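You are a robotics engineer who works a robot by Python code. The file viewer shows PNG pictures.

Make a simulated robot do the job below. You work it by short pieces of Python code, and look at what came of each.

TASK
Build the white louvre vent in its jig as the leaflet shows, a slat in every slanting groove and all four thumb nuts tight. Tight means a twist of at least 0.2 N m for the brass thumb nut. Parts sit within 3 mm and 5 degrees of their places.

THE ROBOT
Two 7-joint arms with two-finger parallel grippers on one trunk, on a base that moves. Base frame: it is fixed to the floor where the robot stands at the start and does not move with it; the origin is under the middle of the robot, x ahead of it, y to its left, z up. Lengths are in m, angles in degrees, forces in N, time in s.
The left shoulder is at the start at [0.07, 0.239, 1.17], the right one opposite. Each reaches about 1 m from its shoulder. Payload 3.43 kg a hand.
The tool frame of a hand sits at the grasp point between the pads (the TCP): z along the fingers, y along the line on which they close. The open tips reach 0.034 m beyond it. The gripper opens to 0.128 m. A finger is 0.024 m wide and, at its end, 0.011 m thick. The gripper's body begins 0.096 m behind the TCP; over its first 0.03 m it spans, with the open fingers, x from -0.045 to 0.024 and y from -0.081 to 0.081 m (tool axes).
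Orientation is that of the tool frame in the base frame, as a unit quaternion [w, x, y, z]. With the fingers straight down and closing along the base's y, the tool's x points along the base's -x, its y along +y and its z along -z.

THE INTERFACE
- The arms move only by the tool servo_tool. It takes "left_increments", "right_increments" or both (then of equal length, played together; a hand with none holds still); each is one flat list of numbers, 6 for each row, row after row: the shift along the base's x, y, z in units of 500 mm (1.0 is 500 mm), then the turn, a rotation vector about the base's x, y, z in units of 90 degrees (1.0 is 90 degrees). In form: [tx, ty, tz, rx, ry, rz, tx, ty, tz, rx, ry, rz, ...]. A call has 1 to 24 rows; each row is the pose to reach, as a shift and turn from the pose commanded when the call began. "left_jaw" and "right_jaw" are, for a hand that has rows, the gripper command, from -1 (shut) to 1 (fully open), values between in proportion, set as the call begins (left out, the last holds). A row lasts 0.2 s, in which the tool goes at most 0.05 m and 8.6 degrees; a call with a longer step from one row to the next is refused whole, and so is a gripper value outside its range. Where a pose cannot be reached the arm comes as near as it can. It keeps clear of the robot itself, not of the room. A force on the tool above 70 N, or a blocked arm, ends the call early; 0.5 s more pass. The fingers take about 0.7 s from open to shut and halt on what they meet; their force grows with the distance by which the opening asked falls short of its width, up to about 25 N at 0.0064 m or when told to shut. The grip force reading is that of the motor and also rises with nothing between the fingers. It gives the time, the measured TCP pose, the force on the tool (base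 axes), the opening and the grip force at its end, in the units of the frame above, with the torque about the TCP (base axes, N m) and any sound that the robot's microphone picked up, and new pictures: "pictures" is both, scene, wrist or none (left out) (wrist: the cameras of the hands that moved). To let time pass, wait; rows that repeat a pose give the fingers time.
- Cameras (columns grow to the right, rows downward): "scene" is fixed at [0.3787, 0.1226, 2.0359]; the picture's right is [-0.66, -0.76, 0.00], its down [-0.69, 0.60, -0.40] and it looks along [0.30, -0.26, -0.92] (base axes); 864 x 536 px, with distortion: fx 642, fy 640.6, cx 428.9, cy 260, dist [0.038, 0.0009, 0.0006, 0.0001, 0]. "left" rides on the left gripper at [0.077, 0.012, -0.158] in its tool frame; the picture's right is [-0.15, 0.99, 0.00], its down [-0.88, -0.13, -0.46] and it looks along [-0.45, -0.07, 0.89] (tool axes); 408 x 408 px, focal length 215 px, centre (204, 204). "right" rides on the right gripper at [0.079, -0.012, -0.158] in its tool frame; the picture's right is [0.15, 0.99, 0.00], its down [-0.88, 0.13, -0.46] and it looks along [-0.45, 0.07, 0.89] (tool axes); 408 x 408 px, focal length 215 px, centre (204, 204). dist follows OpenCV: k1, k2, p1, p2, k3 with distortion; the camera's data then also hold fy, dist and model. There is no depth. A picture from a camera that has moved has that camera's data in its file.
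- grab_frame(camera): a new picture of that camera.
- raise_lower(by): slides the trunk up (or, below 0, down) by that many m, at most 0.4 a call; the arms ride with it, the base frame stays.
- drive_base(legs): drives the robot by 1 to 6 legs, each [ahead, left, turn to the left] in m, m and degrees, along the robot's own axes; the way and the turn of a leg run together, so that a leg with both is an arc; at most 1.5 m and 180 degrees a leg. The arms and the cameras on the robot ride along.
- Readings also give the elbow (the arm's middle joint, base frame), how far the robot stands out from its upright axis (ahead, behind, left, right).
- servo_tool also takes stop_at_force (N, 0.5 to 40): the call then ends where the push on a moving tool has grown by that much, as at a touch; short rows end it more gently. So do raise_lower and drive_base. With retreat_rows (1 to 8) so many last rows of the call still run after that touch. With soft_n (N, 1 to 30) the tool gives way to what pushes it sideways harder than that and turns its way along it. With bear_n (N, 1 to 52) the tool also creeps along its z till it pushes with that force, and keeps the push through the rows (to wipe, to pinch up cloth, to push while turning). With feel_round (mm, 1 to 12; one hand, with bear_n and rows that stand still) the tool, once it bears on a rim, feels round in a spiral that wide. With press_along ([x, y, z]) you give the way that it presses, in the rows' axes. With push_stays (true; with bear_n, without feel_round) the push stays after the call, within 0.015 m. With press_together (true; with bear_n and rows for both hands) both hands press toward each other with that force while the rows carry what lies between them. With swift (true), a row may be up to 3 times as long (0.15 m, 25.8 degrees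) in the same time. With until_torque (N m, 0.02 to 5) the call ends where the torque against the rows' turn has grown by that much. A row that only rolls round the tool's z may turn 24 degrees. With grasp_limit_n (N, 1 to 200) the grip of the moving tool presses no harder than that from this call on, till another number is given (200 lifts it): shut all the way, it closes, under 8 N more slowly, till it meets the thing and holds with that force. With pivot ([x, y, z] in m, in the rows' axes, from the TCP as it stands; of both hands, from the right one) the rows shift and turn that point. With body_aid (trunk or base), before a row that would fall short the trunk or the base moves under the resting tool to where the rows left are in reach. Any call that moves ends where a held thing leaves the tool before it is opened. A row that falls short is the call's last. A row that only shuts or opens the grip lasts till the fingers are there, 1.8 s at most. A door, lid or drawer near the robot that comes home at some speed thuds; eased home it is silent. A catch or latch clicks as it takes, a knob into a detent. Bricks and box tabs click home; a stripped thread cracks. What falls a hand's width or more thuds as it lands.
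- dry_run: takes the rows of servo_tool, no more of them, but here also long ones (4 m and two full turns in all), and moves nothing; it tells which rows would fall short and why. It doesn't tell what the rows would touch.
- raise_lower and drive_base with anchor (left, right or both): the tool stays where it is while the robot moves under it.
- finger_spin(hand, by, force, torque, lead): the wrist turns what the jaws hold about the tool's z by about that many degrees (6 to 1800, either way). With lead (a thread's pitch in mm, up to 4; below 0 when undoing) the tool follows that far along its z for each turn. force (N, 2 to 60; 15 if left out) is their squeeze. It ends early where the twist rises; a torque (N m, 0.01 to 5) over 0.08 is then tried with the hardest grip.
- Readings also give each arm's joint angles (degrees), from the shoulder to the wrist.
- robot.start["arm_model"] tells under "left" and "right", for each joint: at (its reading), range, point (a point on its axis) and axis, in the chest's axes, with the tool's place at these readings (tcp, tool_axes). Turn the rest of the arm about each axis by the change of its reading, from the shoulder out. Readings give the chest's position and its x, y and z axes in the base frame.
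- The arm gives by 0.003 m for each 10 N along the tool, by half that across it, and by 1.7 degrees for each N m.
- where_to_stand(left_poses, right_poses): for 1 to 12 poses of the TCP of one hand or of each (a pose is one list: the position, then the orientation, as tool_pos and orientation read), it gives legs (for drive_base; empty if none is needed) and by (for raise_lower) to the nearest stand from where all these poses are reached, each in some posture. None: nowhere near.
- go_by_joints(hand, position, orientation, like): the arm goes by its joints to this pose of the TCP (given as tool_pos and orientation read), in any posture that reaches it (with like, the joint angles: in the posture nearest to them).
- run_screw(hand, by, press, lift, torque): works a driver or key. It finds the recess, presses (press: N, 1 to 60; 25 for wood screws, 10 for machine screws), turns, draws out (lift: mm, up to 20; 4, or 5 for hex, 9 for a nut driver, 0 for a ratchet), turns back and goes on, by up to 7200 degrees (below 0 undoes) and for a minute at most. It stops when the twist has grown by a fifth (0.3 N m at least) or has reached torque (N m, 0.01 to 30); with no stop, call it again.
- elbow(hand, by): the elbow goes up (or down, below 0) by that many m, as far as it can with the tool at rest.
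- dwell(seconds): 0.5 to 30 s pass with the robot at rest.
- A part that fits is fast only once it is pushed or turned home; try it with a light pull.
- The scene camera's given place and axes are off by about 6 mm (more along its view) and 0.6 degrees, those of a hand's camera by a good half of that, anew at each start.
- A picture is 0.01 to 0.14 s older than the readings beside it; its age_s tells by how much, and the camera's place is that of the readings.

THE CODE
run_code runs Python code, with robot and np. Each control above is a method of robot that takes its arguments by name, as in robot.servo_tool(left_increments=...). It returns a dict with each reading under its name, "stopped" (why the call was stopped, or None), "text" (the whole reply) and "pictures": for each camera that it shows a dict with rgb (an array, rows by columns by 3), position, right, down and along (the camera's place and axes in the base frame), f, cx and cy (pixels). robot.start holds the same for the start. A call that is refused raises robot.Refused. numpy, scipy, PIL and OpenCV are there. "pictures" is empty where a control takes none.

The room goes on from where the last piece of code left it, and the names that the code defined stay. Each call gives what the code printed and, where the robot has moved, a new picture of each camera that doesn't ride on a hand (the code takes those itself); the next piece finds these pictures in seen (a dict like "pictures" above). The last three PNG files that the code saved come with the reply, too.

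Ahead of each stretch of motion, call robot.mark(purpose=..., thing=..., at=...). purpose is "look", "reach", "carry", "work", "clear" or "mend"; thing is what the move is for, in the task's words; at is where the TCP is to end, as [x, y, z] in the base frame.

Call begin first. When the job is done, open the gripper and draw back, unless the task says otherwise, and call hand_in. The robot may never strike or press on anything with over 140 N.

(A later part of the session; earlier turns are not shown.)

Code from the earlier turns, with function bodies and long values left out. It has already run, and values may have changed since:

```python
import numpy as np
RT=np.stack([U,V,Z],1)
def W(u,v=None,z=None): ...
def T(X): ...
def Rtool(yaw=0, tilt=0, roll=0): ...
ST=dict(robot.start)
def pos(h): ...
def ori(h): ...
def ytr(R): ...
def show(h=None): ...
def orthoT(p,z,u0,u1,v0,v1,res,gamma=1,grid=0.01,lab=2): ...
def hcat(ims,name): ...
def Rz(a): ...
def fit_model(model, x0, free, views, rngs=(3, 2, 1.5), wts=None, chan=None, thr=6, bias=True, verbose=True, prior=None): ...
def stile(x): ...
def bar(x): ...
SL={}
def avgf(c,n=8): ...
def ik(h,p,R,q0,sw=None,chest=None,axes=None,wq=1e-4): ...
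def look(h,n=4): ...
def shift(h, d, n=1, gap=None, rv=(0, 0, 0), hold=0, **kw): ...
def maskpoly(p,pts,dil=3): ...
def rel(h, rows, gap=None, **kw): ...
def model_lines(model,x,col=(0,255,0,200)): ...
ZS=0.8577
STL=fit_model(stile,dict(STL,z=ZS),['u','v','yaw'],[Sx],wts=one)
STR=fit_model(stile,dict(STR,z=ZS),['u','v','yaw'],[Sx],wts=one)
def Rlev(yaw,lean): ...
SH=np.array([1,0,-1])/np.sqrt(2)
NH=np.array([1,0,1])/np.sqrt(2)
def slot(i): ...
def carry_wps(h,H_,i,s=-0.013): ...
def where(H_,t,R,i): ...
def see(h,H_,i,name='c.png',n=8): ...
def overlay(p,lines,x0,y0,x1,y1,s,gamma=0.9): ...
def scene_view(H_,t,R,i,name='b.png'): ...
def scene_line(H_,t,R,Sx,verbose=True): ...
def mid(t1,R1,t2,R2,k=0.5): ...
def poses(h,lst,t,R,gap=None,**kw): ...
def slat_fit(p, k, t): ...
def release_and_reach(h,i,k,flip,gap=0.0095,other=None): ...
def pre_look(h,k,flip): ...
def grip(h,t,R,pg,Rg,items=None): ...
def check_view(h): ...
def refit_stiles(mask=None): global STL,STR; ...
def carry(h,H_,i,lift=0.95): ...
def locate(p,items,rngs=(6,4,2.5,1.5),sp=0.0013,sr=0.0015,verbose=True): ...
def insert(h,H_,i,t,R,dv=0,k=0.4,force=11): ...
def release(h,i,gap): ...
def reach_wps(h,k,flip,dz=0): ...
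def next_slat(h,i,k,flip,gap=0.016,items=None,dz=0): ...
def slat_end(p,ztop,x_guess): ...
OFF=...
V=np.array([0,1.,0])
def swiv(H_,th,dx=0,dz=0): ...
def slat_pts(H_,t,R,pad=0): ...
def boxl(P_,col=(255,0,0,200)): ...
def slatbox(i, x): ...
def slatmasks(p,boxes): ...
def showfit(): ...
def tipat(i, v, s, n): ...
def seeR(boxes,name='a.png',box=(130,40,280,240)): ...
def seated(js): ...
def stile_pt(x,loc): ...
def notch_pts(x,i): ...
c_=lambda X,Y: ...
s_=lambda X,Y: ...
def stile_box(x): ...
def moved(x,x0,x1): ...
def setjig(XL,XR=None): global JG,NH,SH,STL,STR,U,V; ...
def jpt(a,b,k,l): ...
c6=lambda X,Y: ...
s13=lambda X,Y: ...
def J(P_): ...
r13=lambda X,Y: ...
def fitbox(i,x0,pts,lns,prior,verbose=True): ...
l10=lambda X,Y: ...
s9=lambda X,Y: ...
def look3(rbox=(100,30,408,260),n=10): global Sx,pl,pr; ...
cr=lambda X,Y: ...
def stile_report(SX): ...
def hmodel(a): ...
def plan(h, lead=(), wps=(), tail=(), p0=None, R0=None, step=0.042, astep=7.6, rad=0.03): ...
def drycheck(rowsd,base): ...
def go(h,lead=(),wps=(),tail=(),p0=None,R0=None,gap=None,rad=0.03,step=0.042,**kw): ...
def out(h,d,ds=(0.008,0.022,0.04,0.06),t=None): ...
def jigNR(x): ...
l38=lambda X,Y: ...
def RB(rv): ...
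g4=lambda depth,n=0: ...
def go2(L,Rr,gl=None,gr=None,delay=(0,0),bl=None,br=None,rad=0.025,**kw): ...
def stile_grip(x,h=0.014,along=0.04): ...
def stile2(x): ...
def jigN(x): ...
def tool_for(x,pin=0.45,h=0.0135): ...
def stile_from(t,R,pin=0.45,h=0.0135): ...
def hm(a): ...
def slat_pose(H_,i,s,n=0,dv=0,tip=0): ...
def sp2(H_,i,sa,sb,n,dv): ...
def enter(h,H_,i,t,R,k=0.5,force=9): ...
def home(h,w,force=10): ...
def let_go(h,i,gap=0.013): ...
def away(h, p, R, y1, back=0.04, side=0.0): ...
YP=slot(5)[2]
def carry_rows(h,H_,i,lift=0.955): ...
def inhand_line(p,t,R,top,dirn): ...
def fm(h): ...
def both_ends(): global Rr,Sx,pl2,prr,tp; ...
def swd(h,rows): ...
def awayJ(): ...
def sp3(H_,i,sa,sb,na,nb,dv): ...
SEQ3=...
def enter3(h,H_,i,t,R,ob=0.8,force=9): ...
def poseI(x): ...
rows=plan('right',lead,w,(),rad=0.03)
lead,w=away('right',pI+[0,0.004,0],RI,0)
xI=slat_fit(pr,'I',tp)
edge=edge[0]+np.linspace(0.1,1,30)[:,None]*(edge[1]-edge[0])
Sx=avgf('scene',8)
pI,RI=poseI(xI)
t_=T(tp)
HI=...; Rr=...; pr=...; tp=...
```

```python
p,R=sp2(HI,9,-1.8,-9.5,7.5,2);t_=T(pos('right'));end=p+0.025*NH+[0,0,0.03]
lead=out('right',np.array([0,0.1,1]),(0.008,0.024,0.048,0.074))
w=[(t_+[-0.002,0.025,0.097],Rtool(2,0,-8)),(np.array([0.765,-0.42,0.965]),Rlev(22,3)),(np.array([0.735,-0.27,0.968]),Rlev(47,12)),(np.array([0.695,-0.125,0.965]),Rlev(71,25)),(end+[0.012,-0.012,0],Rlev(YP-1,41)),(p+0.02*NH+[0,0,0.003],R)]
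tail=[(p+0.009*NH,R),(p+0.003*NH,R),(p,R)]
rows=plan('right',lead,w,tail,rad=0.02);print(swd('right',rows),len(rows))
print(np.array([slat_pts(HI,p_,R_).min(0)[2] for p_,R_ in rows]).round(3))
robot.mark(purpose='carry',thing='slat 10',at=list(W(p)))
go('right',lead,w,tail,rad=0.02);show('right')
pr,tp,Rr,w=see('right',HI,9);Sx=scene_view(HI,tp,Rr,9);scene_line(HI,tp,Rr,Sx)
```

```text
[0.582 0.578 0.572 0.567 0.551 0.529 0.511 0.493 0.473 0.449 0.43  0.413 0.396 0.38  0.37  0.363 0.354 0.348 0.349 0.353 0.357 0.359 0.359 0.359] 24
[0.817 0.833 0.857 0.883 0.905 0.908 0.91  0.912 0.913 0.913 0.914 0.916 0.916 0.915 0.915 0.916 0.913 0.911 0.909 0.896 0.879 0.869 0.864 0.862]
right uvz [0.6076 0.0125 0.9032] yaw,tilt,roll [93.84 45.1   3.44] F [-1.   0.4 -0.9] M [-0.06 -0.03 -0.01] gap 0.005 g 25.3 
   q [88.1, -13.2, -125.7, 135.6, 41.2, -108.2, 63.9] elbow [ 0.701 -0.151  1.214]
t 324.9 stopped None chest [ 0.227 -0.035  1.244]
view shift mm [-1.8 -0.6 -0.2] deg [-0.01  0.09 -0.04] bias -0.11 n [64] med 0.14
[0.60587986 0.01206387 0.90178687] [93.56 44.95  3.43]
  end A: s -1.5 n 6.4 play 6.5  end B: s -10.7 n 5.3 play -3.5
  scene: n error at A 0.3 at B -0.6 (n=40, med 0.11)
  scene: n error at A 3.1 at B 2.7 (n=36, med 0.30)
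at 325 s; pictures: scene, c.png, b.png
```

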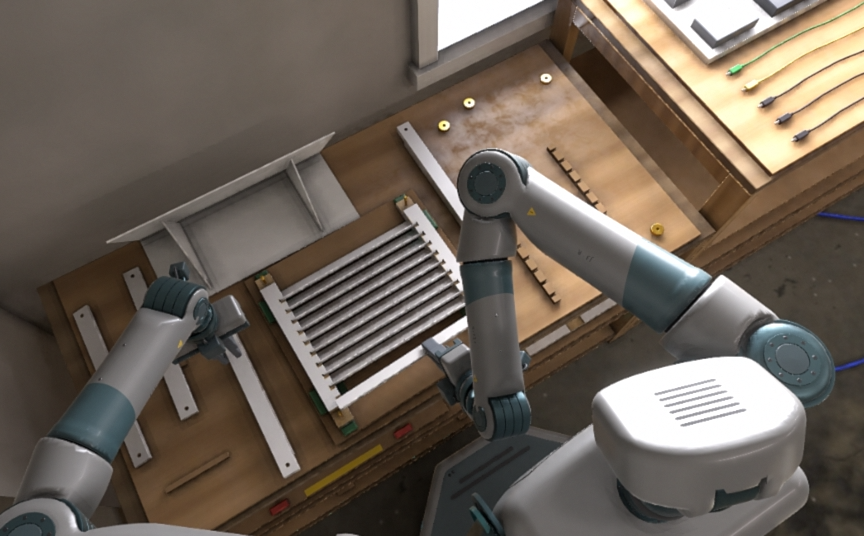

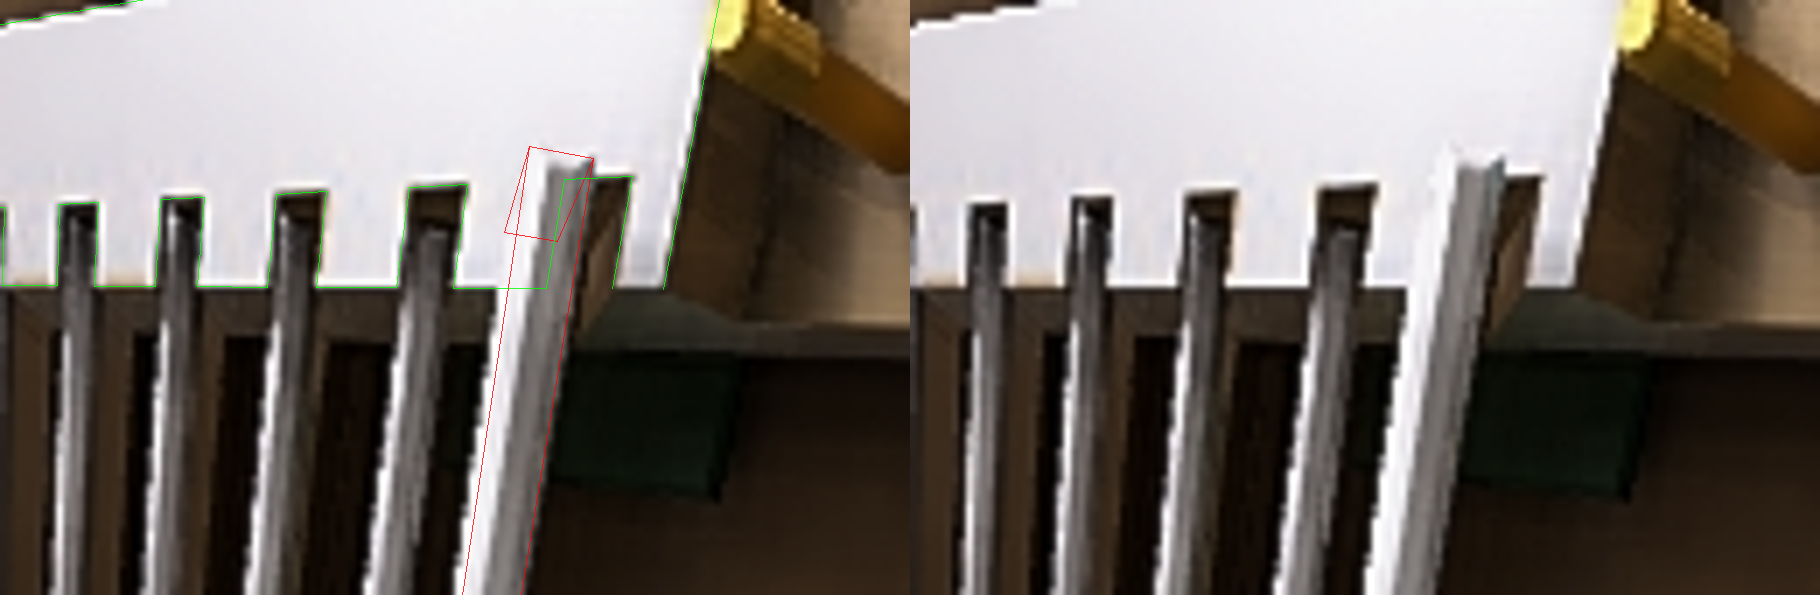

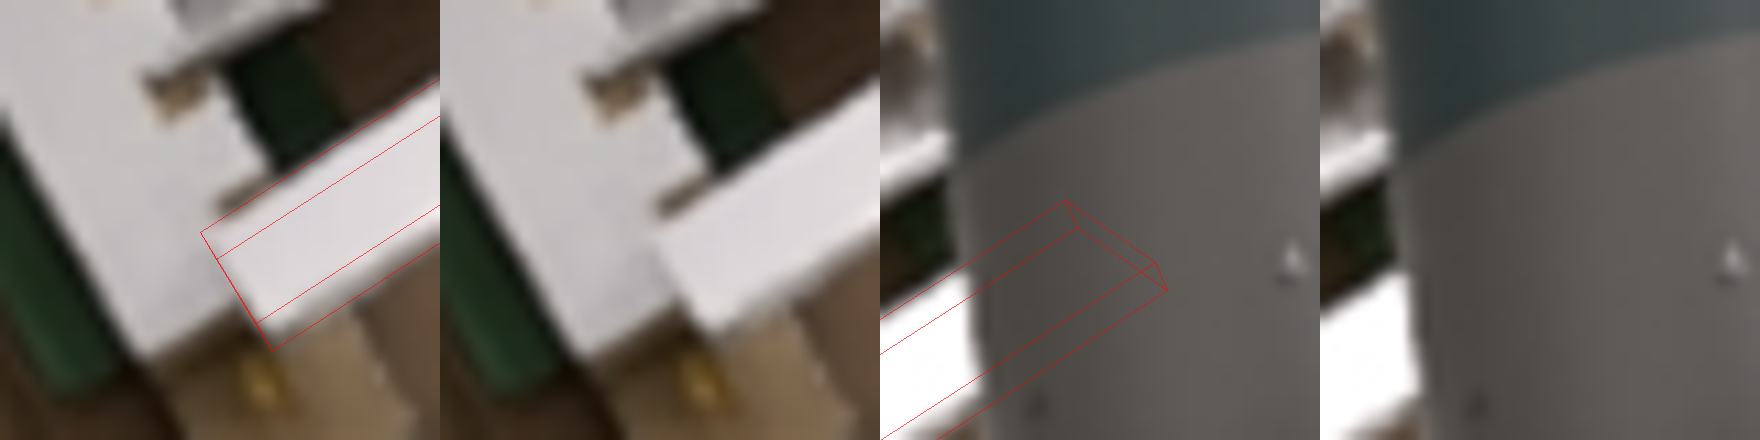

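```python
STUDV=[pr]
SEQ3.insert(0,(-1.2,-9,5.5,5,2))
tp,Rr,w=enter3('right',HI,9,tp,Rr,ob=0.9);STUDV.append(None)
```

```text
right uvz [0.6141 0.0074 0.8876] yaw,tilt,roll [91.5  45.2   0.97] F [-0.7  4.5  2.9] M [-0.1  -0.08 -0.01] gap 0.005 g 25.2 
   q [86.8, -12.7, -127.2, 133.5, 40.5, -107.6, 63.6] elbow [ 0.705 -0.158  1.201]
t 328.0 stopped None chest [ 0.226 -0.037  1.245]
F s,v,n [-2.4  4.5  1.7] M s,v,n [-0.06 -0.08 -0.08]
view shift mm [-2.  -0.6 -1.2] deg [-0.01  0.09 -0.09] bias -0.07 n [75] med 0.14
[0.61271719 0.00765752 0.88617687] [91.42 45.06  1.01]
  end A: s 10.8 n -0.7 play 0.5  end B: s 11.0 n 0.6 play 2.3
  scene: n error at A 0.6 at B -1.2 (n=39, med 0.13)
  scene: n error at A 2.8 at B 2.0 (n=37, med 0.35)
at 328 s; pictures: scene, c.png, b.png
```

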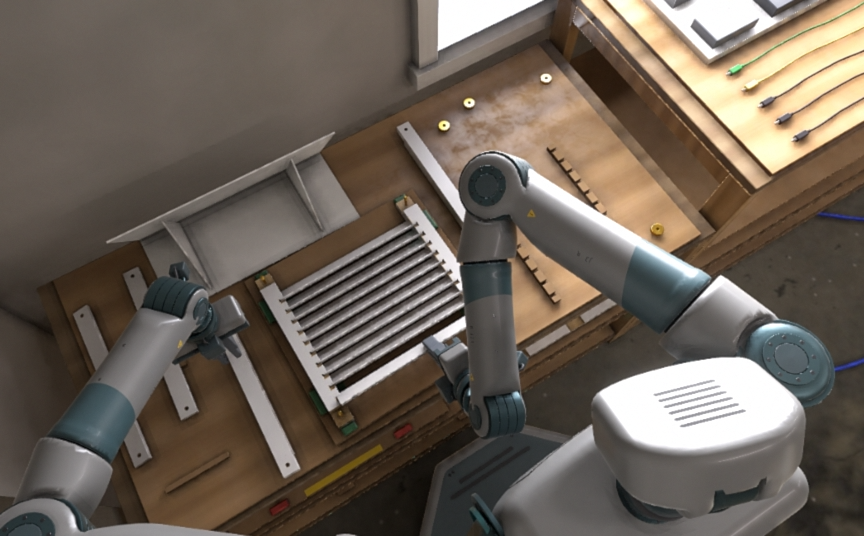

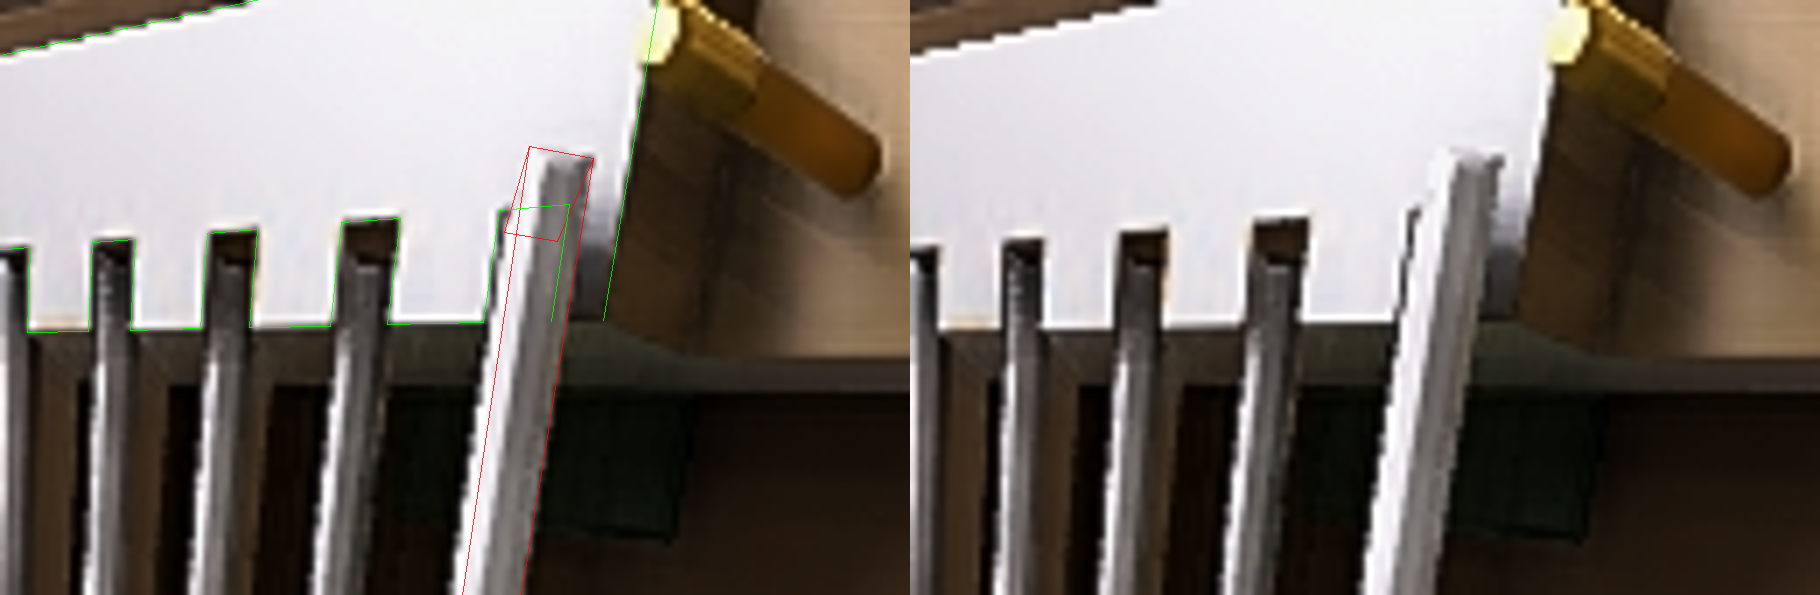

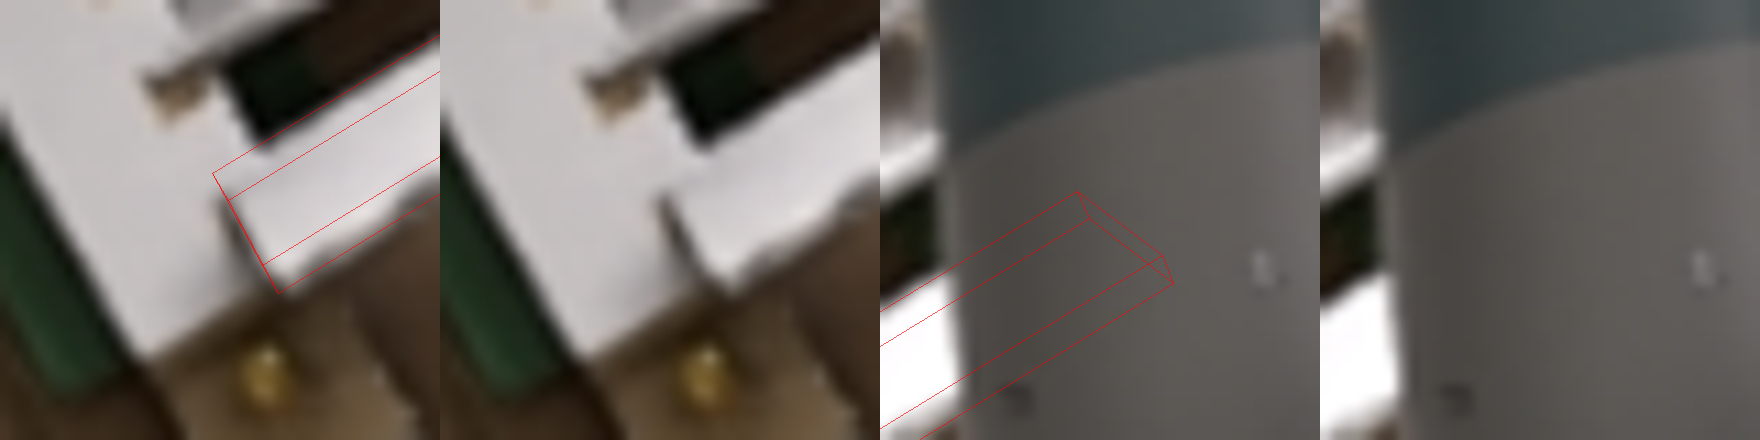

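```python
pS,_,_,_=see('right',HI,9,name=None,n=12);STUDV[1]=pS
s0=np.mean(w[:,0]);p0=pos('right')
rel('right',[((s-s0)*SH+0.0013*V+0.0004*NH,-0.1*NH) for s in(0.0145,0.020,0.025,0.03,0.034,0.037,0.0395,0.0415)],stop_at_force=10);show('right');fm('right')
print('depth',(s0+T(pos('right')-p0)@SH)*1e3);check_view('right')
pS,tp,Rr,w=see('right',HI,9,name=None,n=12);STUDV.append(pS)
```

```text
view shift mm [-2.  -0.6 -1.2] deg [-0.01  0.09 -0.09] bias -0.07 n [75] med 0.14
[0.61272686 0.00765534 0.88617123] [91.42 45.06  1.01]
  end A: s 10.9 n -0.7 play 0.5  end B: s 11.0 n 0.6 play 2.3
  >> ["stopped in row 8 (right hand): the force on the tool changed by as much as was asked; the commanded pose now lies on the row's line, as far along as the tool got"]
right uvz [0.6334 0.0094 0.8679] yaw,tilt,roll [91.39 45.02  0.91] F [-2.2  0.   3. ] M [-0.06 -0.03  0.04] gap 0.005 g 25.5 
   q [86.2, -11.2, -129.3, 130.1, 37.6, -104.0, 61.3] elbow [ 0.705 -0.17   1.198]
t 330.4 stopped stopped in row 8 (right hand): the force on the tool changed by as much as was asked; the commanded pose now lies on the row's line, as far along as the tool got chest [ 0.225 -0.037  1.244]
F s,v,n [-3.7  0.1  0.5] M s,v,n [-0.07 -0.03 -0.01]
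depth 38.47789659888471
view shift mm [-1.9 -0.3 -0. ] deg [-0.03  0.18 -0.1 ] bias -0.09 n [55] med 0.11
[0.63172555 0.00854194 0.86795498] [91.31 44.94  1.02]
  end A: s 37.2 n -0.5 play 1.4  end B: s 37.3 n 1.4 play 1.4
at 330 s; pictures: scene, c.png
```

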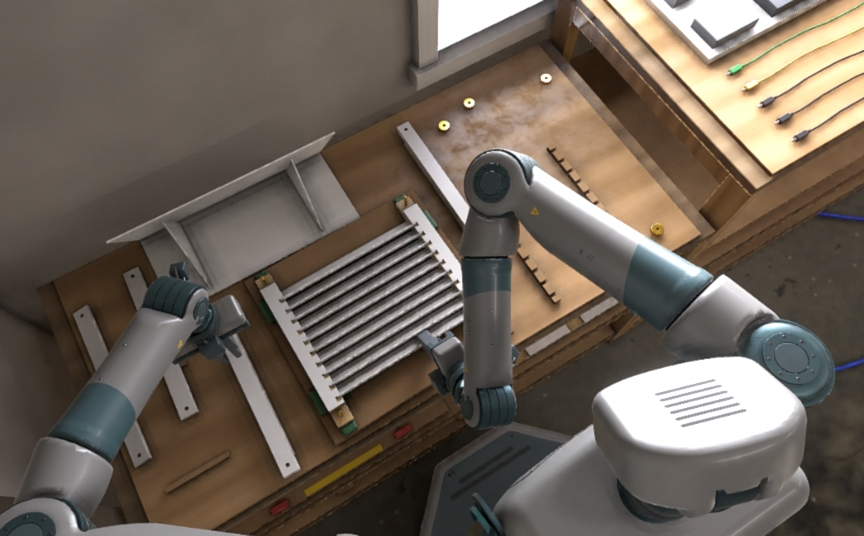

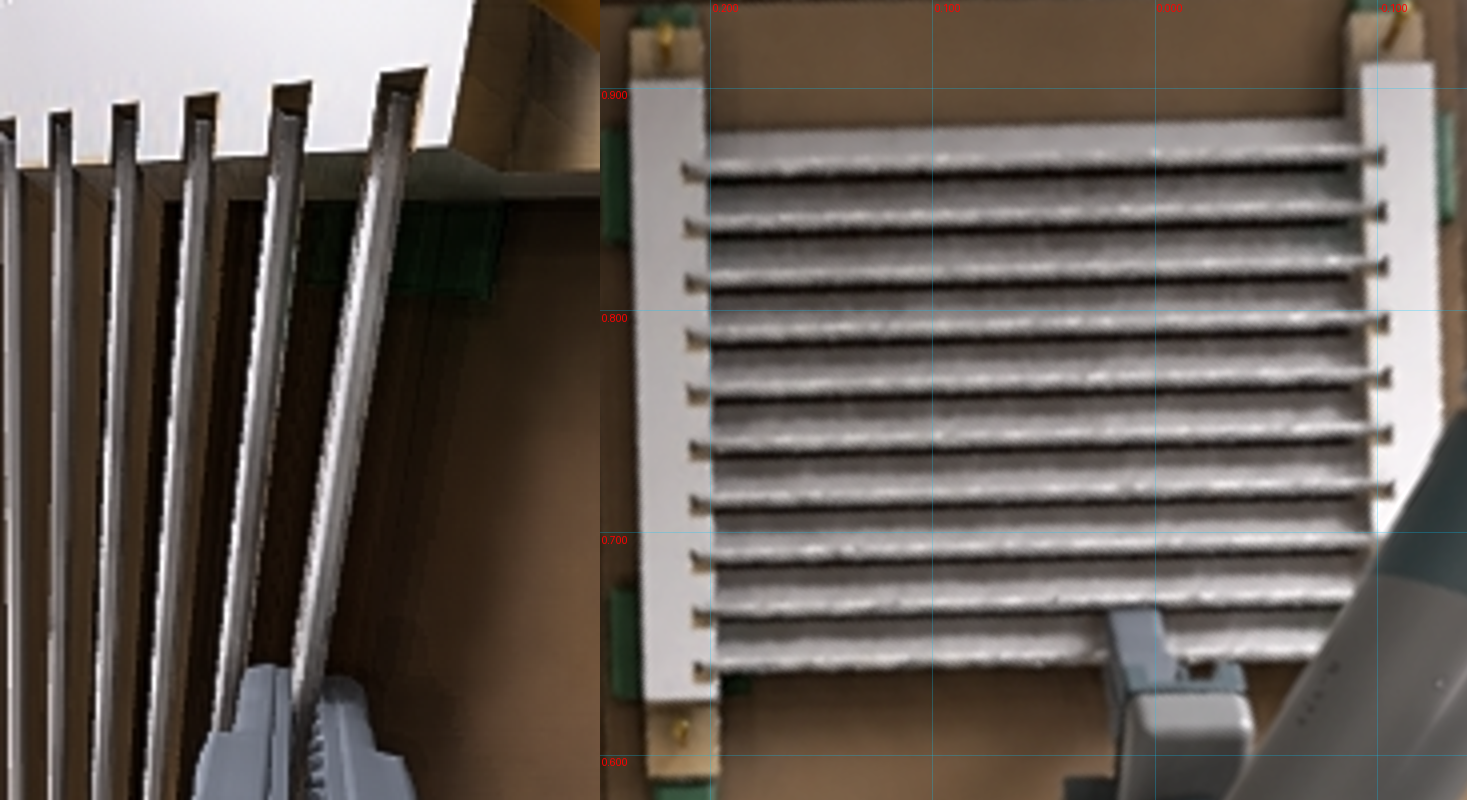

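```python
def circ(c,r,n=24,R=np.eye(3)): a=np.linspace(0,2*np.pi,n+1);return W(np.array(c)+r*np.stack([np.cos(a),np.sin(a),0*a],1)@R.T)
def stud(st,k,z):
    # k=+1 far, -1 near
    c=stile_pt(st,(-st['e']*k*0.155,0,0));c[2]=z;return c
print([stud(s,k,ZS).round(4) for s in(STL,STR) for k in(1,-1)])
p=STUDV[1]
L=[(circ(stud(STR,-1,z),0.003),c) for z,c in((ZS-0.016,(255,0,0,255)),(ZS,(0,255,0,255)),(ZS+0.005,(0,0,255,255)),(ZS+0.01,(0,255,255,255)),(ZS+0.02,(255,0,255,255)))]
hcat([overlay(p,L,230,0,290,40,15,0.8),overlay(p,[],230,0,290,40,15,0.8)],'c.png')
```

```text
[array([0.9188, 0.2203, 0.8577]), array([0.6089, 0.2132, 0.8577]), array([ 0.9264, -0.1082,  0.8577]), array([ 0.6164, -0.1155,  0.8577])]
at 330 s; pictures: c.png
```

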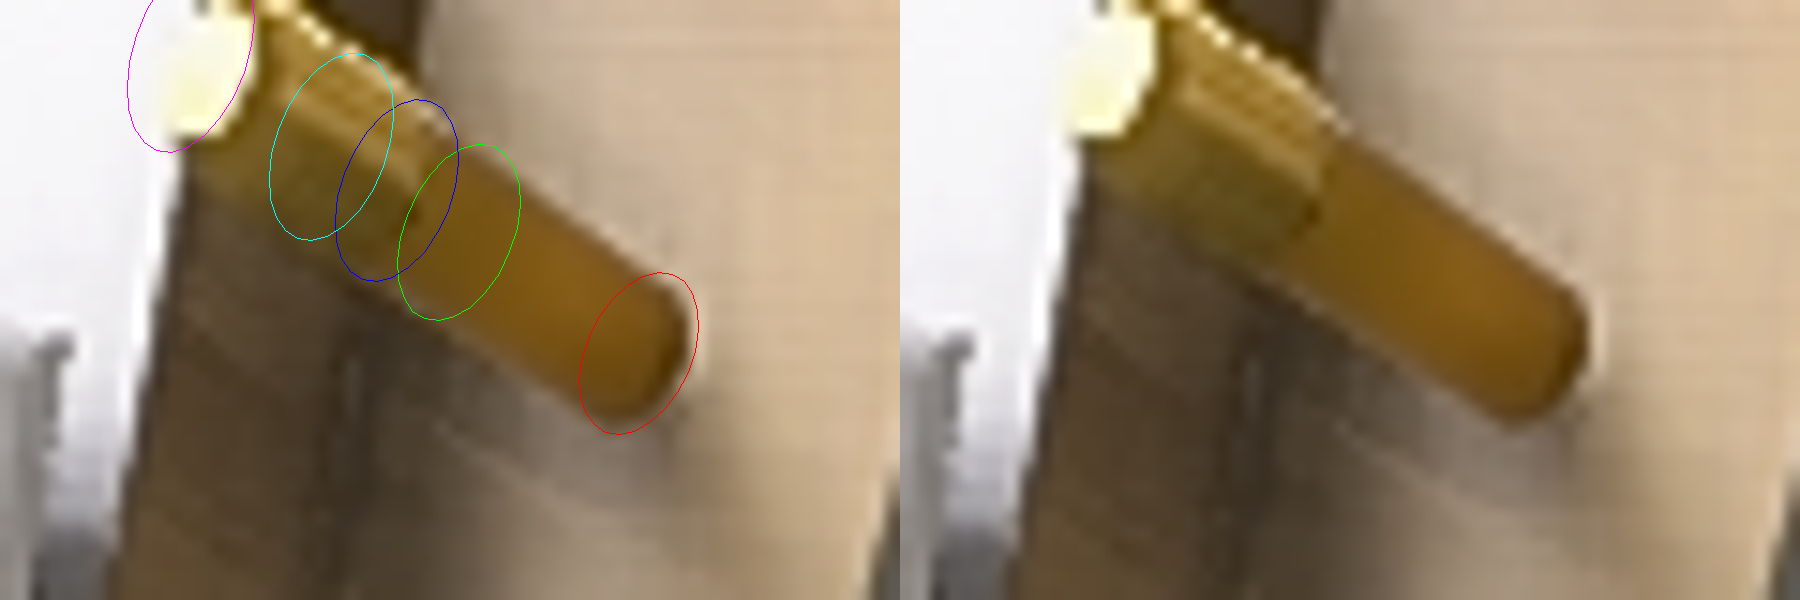

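```python
ZTIP=ZS+0.0187
pRR=np.array([0.7643+0.11,-0.2043,0.8408+0.034-0.015]);RR_=Rtool(-0.15)
def awayR():
    lead=out('right',-SH,np.array([0.12,0.32,0.56,0.8,1])*0.04);a=lead[-1][0]+0.025*NH+[0.005,0,0.012]
    return lead,[(a,Rlev(YP,41)),(np.array([0.70,-0.04,0.955]),Rlev(68,27)),(np.array([0.77,-0.10,0.965]),Rlev(45,15)),(np.array([0.825,-0.155,0.96]),Rlev(22,6)),(pRR+[-0.003,0.003,0.085],RR_),(pRR+[0,0,0.06],RR_)]
lead,w=awayR();rows=plan('right',lead,w,(),rad=0.03);print(swd('right',rows),len(rows))
drycheck({'right':rows},{'right':(pos('right'),ori('right'))})
let_go('right',9)
lead,w=awayR();robot.mark(purpose='reach',thing='second rail',at=list(W(pRR)))
go('right',lead,w);show('right')
Sx=avgf('scene',10);pr=avgf('right',10);pl=avgf('left',10)
orthoT(Sx,ZS,0.56,0.98,-0.16,0.27,0.0005,0.9,0.1,1).save('b.png')
hcat([overlay(pl,[],0,0,408,300,2.2),overlay(pr,[],0,0,408,300,2.2)],'c.png')
```

```text
[0.389 0.383 0.376 0.37  0.365 0.364 0.374 0.389 0.406 0.426 0.442 0.462 0.482 0.5   0.517 0.533 0.55  0.562 0.576 0.588 0.593] 21
after opening F s,v,n [-0.5 -0.4 -4.6] gap 0.012
right uvz [ 0.8745 -0.2054  0.9216] yaw,tilt,roll [-0.17 -0.08 -0.47] F [ 0.1 -0.4  1.1] M [0.03 0.02 0.04] gap 0.0128 g 0.0 
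   q [86.7, 31.4, -97.6, 90.5, 86.7, -81.1, 59.8] elbow [ 0.676 -0.471  1.219]
t 335.9 stopped None chest [ 0.226 -0.039  1.243]
at 336 s; pictures: scene, b.png, c.png
```

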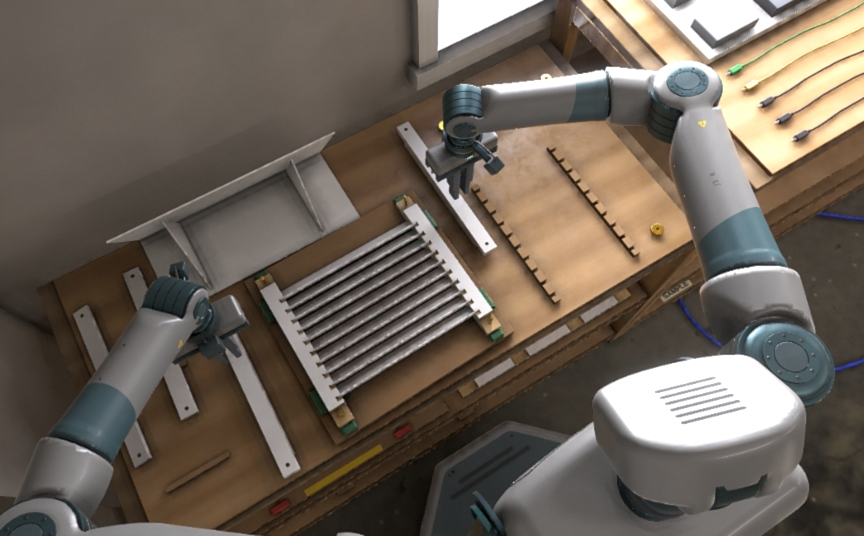

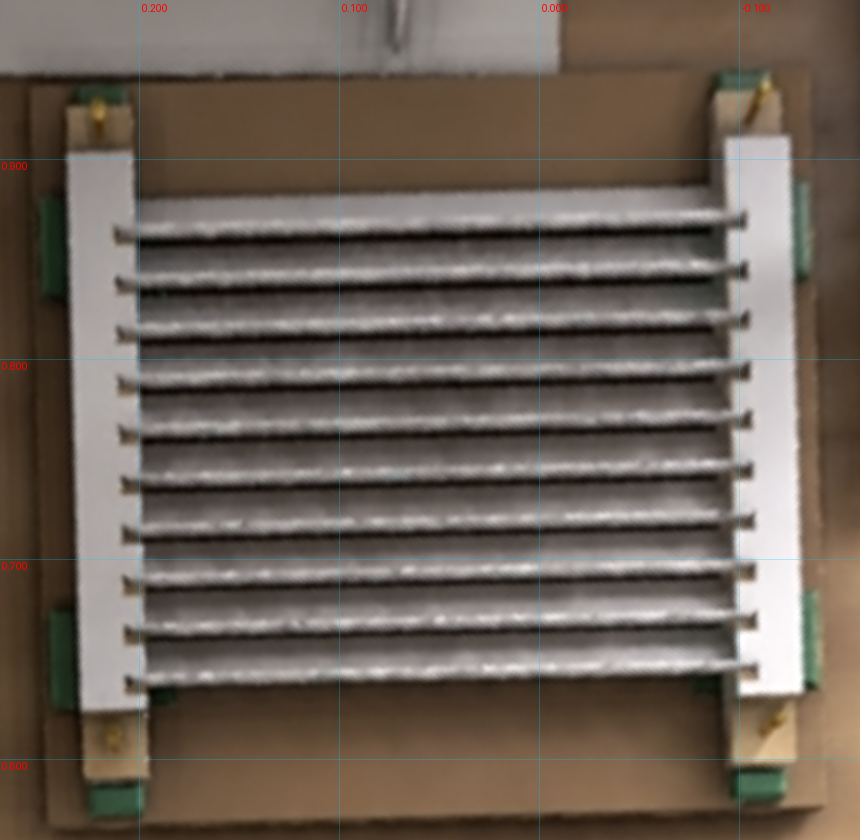

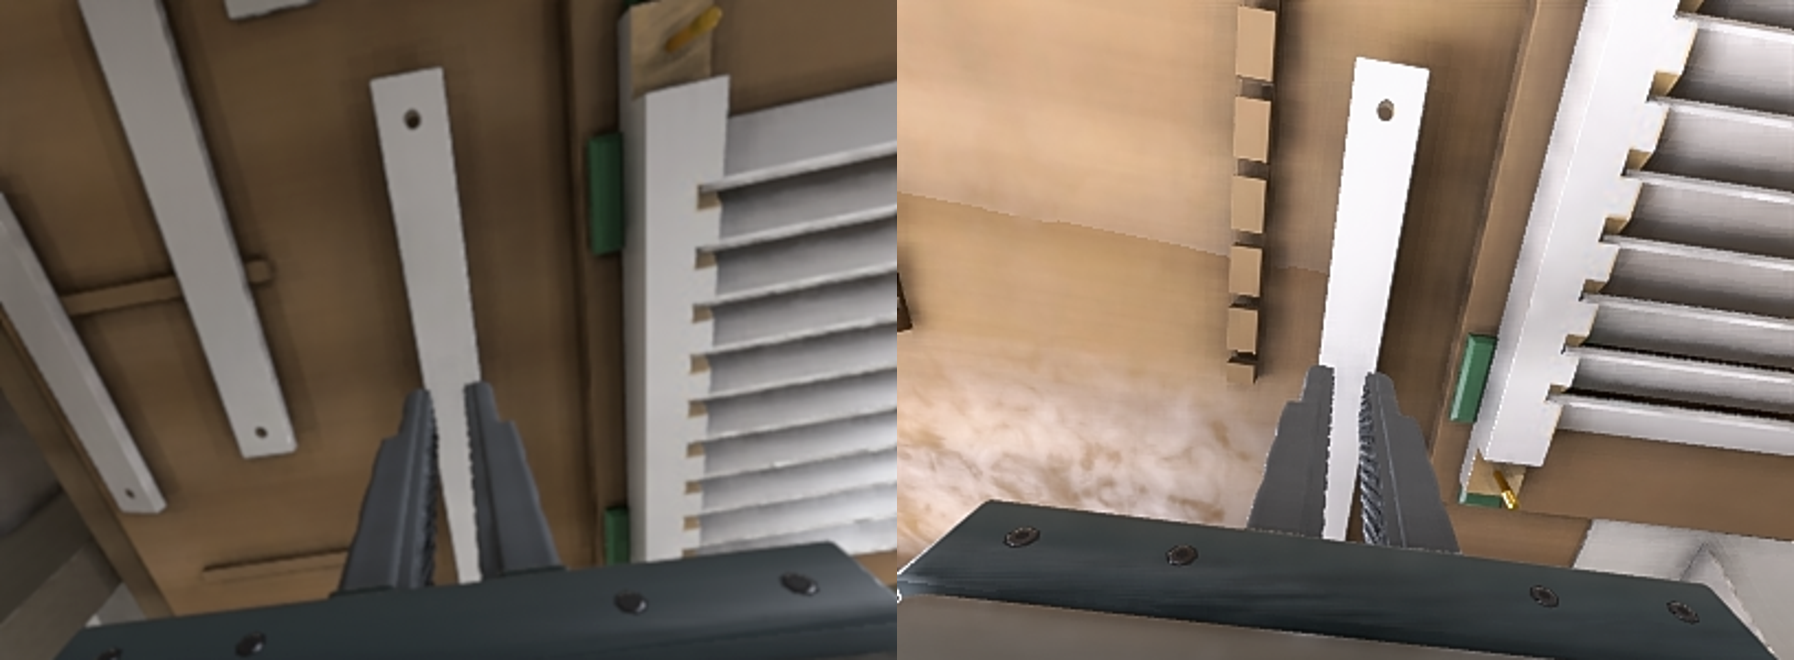

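```python
tl,Rl=locate(pl,[(stile,STL)]);tr_,Rr=locate(pr,[(stile,STR)]);print(T(tl),ytr(Rl),T(tr_),ytr(Rr))
RL_=dict(u=0.7484,v=0.3328,z=0.8410,yaw=-0.96,L=0.360,w=0.032);RR0=dict(u=0.9283,v=-0.2044,z=0.8410,yaw=-0.14,L=0.360,w=0.032)
RL_=fit_model(bar,RL_,['u','v','yaw','z','L','w'],[pl,Sx]);RR0=fit_model(bar,RR0,['u','v','yaw','z','L','w'],[pr,Sx])
def holes(x,d=0.164): return [stile_pt(x,(k*d,0,0)) for k in(1,-1)]
print(holes(RL_),holes(RR0))
hcat([overlay(pl,model_lines(bar,RL_)+[(circ(c,0.0035),(255,0,0,200)) for c in holes(RL_)],160,20,220,80,12),overlay(pr,model_lines(bar,RR0)+[(circ(c,0.0035),(255,0,0,200)) for c in holes(RR0)],190,15,250,75,12,1.5)],'c.png')
PLV=pl;SXV=Sx
hcat([overlay(pl,[],0,0,170,290,3.4,0.8),overlay(Sx,[],50,250,250,500,4,0.8)],'b.png')
```

```text
view shift mm [ 1.9 -0.8 -1.4] deg [-0.02  0.01 -0.06] bias 0.03 n [112] med 0.04
view shift mm [-0.8 -1.   0.2] deg [-0.02 -0.02 -0.06] bias 0.07 n [87] med 0.14
[0.79871939 0.33197707 0.93342185] [179.1  -0.3  -0. ] [ 0.87328764 -0.20424491  0.92223875] [-0.19  0.06 -0.5 ]
{'u': 0.7502, 'v': 0.3329, 'yaw': -1.01, 'z': 0.8262, 'L': 0.361, 'w': 0.0325} bias [0.06 0.49] n [74, 131] med 0.08
{'u': 0.9275, 'v': -0.2044, 'yaw': -0.07, 'z': 0.8418, 'L': 0.3602, 'w': 0.0301} bias [-0.09  0.07] n [62, 138] med 0.06
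[array([0.91418416, 0.33003521, 0.82623003]), array([0.58623487, 0.33580241, 0.82623003])] [array([ 1.09146451, -0.20455527,  0.84184361]), array([ 0.76346474, -0.20416508,  0.84184361])]
at 336 s; pictures: c.png, b.png
```

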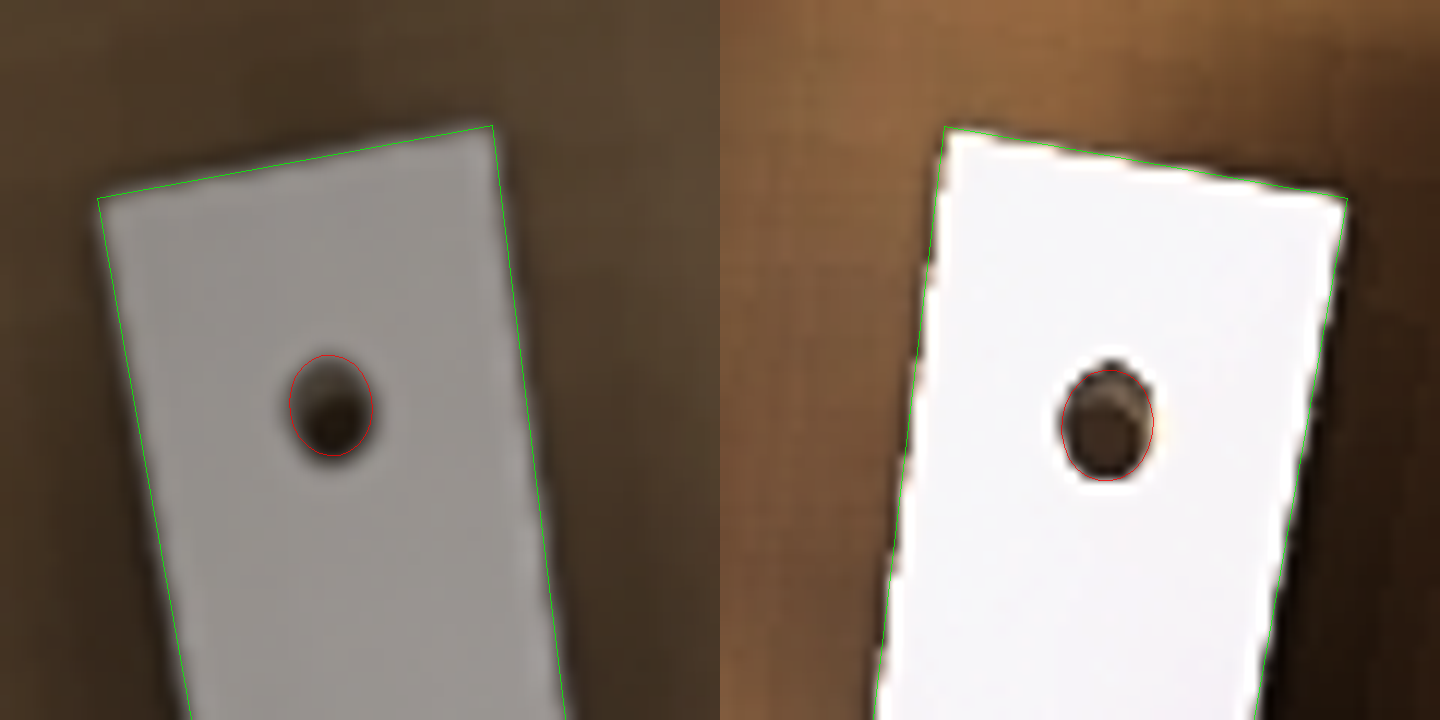

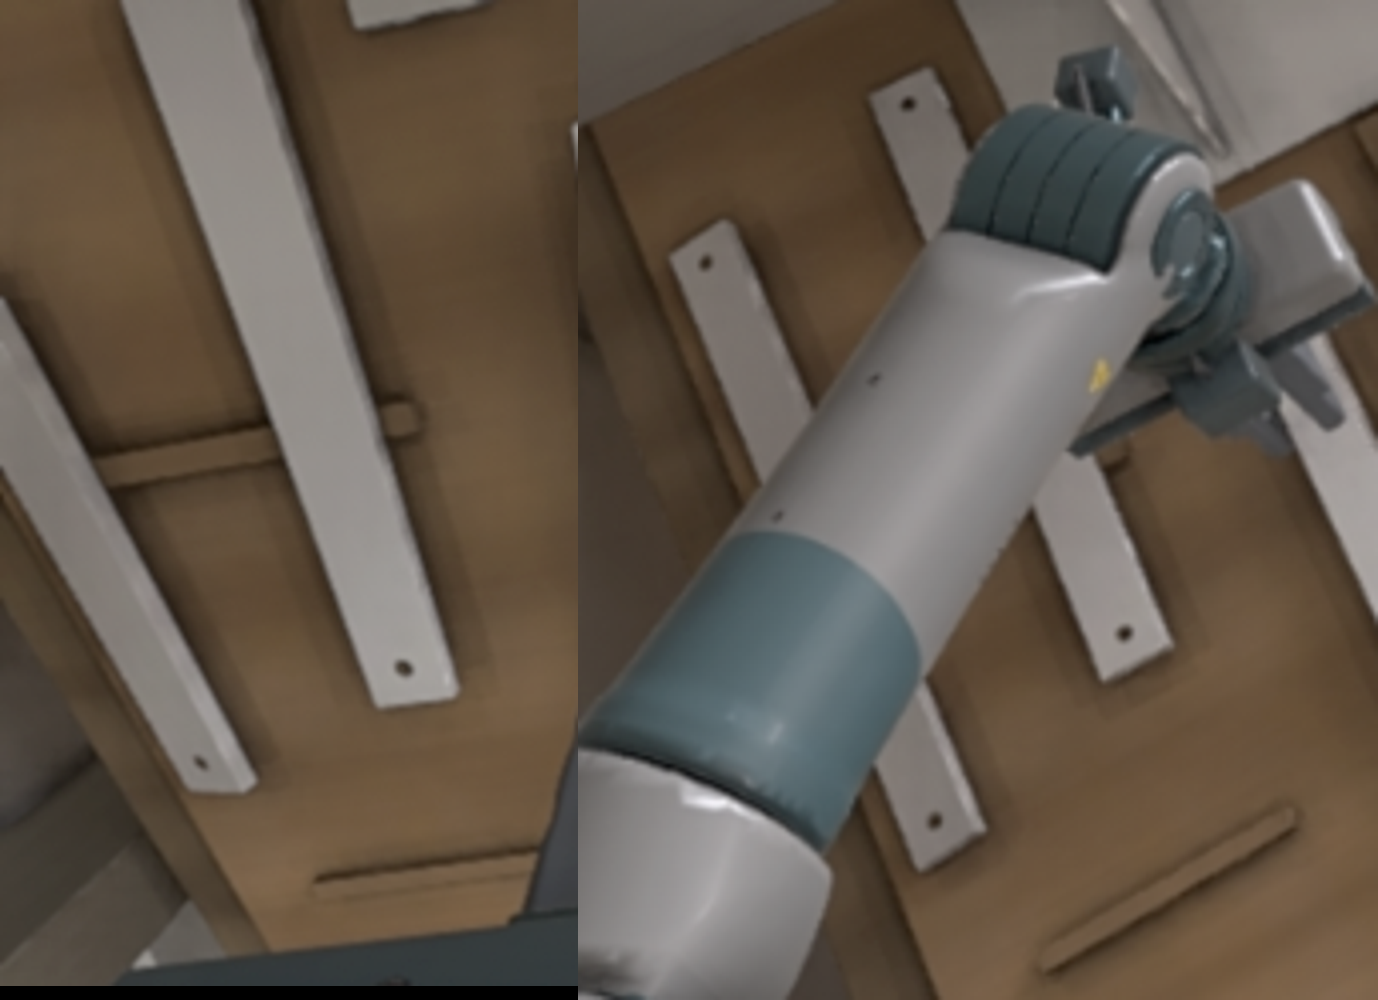

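```python
ZR=0.8412
RL_=fit_model(bar,dict(RL_,z=ZR,w=0.0303,u=0.7484),['u','v','yaw','w'],[pl,Sx]);RL_=fit_model(bar,RL_,['u','v','yaw'],[pl],prior={'yaw':(RL_['yaw'],0.05)})
RR0=fit_model(bar,dict(RR0,z=ZR),['u','v','yaw','w'],[pr,Sx]);RR0=fit_model(bar,RR0,['u','v','yaw'],[pr],prior={'yaw':(RR0['yaw'],0.05)})
pgL=stile_pt(RL_,(0.164-0.11,0,0.020));RgL=Rtool(RL_['yaw']+180);print(pgL)
q=np.array(ST['left_joint angles'])
for P1,yw in((pgL,179),((0.72,0.23,0.95),225),((0.611,0.103,0.93),271.3),((0.611,0.103,0.877),271.3)):
    q,e,el=ik('left',W(np.array(P1)),Rtool(yw),q);print(q,e,el)
robot.mark(purpose='reach',thing='first rail',at=list(W(pgL)))
t_=T(tl)
poses('left',[(pgL+(t_-pgL)*[g,g,f],RgL) for f,g in((0.93,0.6),(0.8,0.3),(0.62,0),(0.42,0),(0.24,0),(0.08,0),(0,0))],tl,Rl,gap=0.05)
show('left')
p,t,R=look('left',8);p['mask']|=maskpoly(p,np.array([stile_pt(RL_,(a,b,0)) for a in(-.18,.18) for b in(-.016,.016)]),2);t,R=locate(p,[(stile,STL)]);print(T(t),ytr(R))
overlay(p,model_lines(bar,RL_),60,0,340,260,3.5).save('c.png')
```

```text
{'u': 0.747, 'v': 0.331, 'yaw': -1.01, 'w': 0.0335} bias [0.05 0.09] n [45, 128] med 0.08
{'u': 0.748, 'v': 0.3326, 'yaw': -1.14} bias [-1.2] n [63] med 0.08
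{'u': 0.9275, 'v': -0.2045, 'yaw': -0.11, 'w': 0.0299} bias [0.06 0.11] n [61, 136] med 0.08
{'u': 0.9275, 'v': -0.2045, 'yaw': -0.14} bias [0.04] n [61] med 0.11
[0.8019723  0.33150524 0.8612    ]
[  91.2   53.9 -115.3  100.   -93.7   66.1   45.7] 0.0 [0.568 0.532 1.235]
[  98.9   52.  -111.9  122.4  -93.2   74.7  114.7] 0.0 [0.577 0.523 1.276]
[ 122.6   18.2 -146.   129.4  -74.8   36.6  171. ] 0.0561 [0.653 0.321 1.444]
[ 113.8   19.6 -146.   124.9  -80.7   36.9  171. ] 0.0678 [0.677 0.331 1.385]
left uvz [0.8003 0.3316 0.8611] yaw,tilt,roll [178.56   0.23   0.02] F [-0.5 -0.6  0.2] M [-0.02 -0.    0.  ] gap 0.05 g 0.1 
   q [91.1, 54.8, -114.2, 101.2, -94.6, 66.8, 45.8] elbow [0.561 0.534 1.234]
t 337.8 stopped None chest [ 0.226 -0.039  1.243]
view shift mm [ 2.5 -0.2 -1.6] deg [-0.04 -0.01  0.  ] bias -0.10 n [82] med 0.08
[0.80252448 0.33134317 0.86106715] [178.59   0.05   0.03]
at 338 s; pictures: scene, c.png
```

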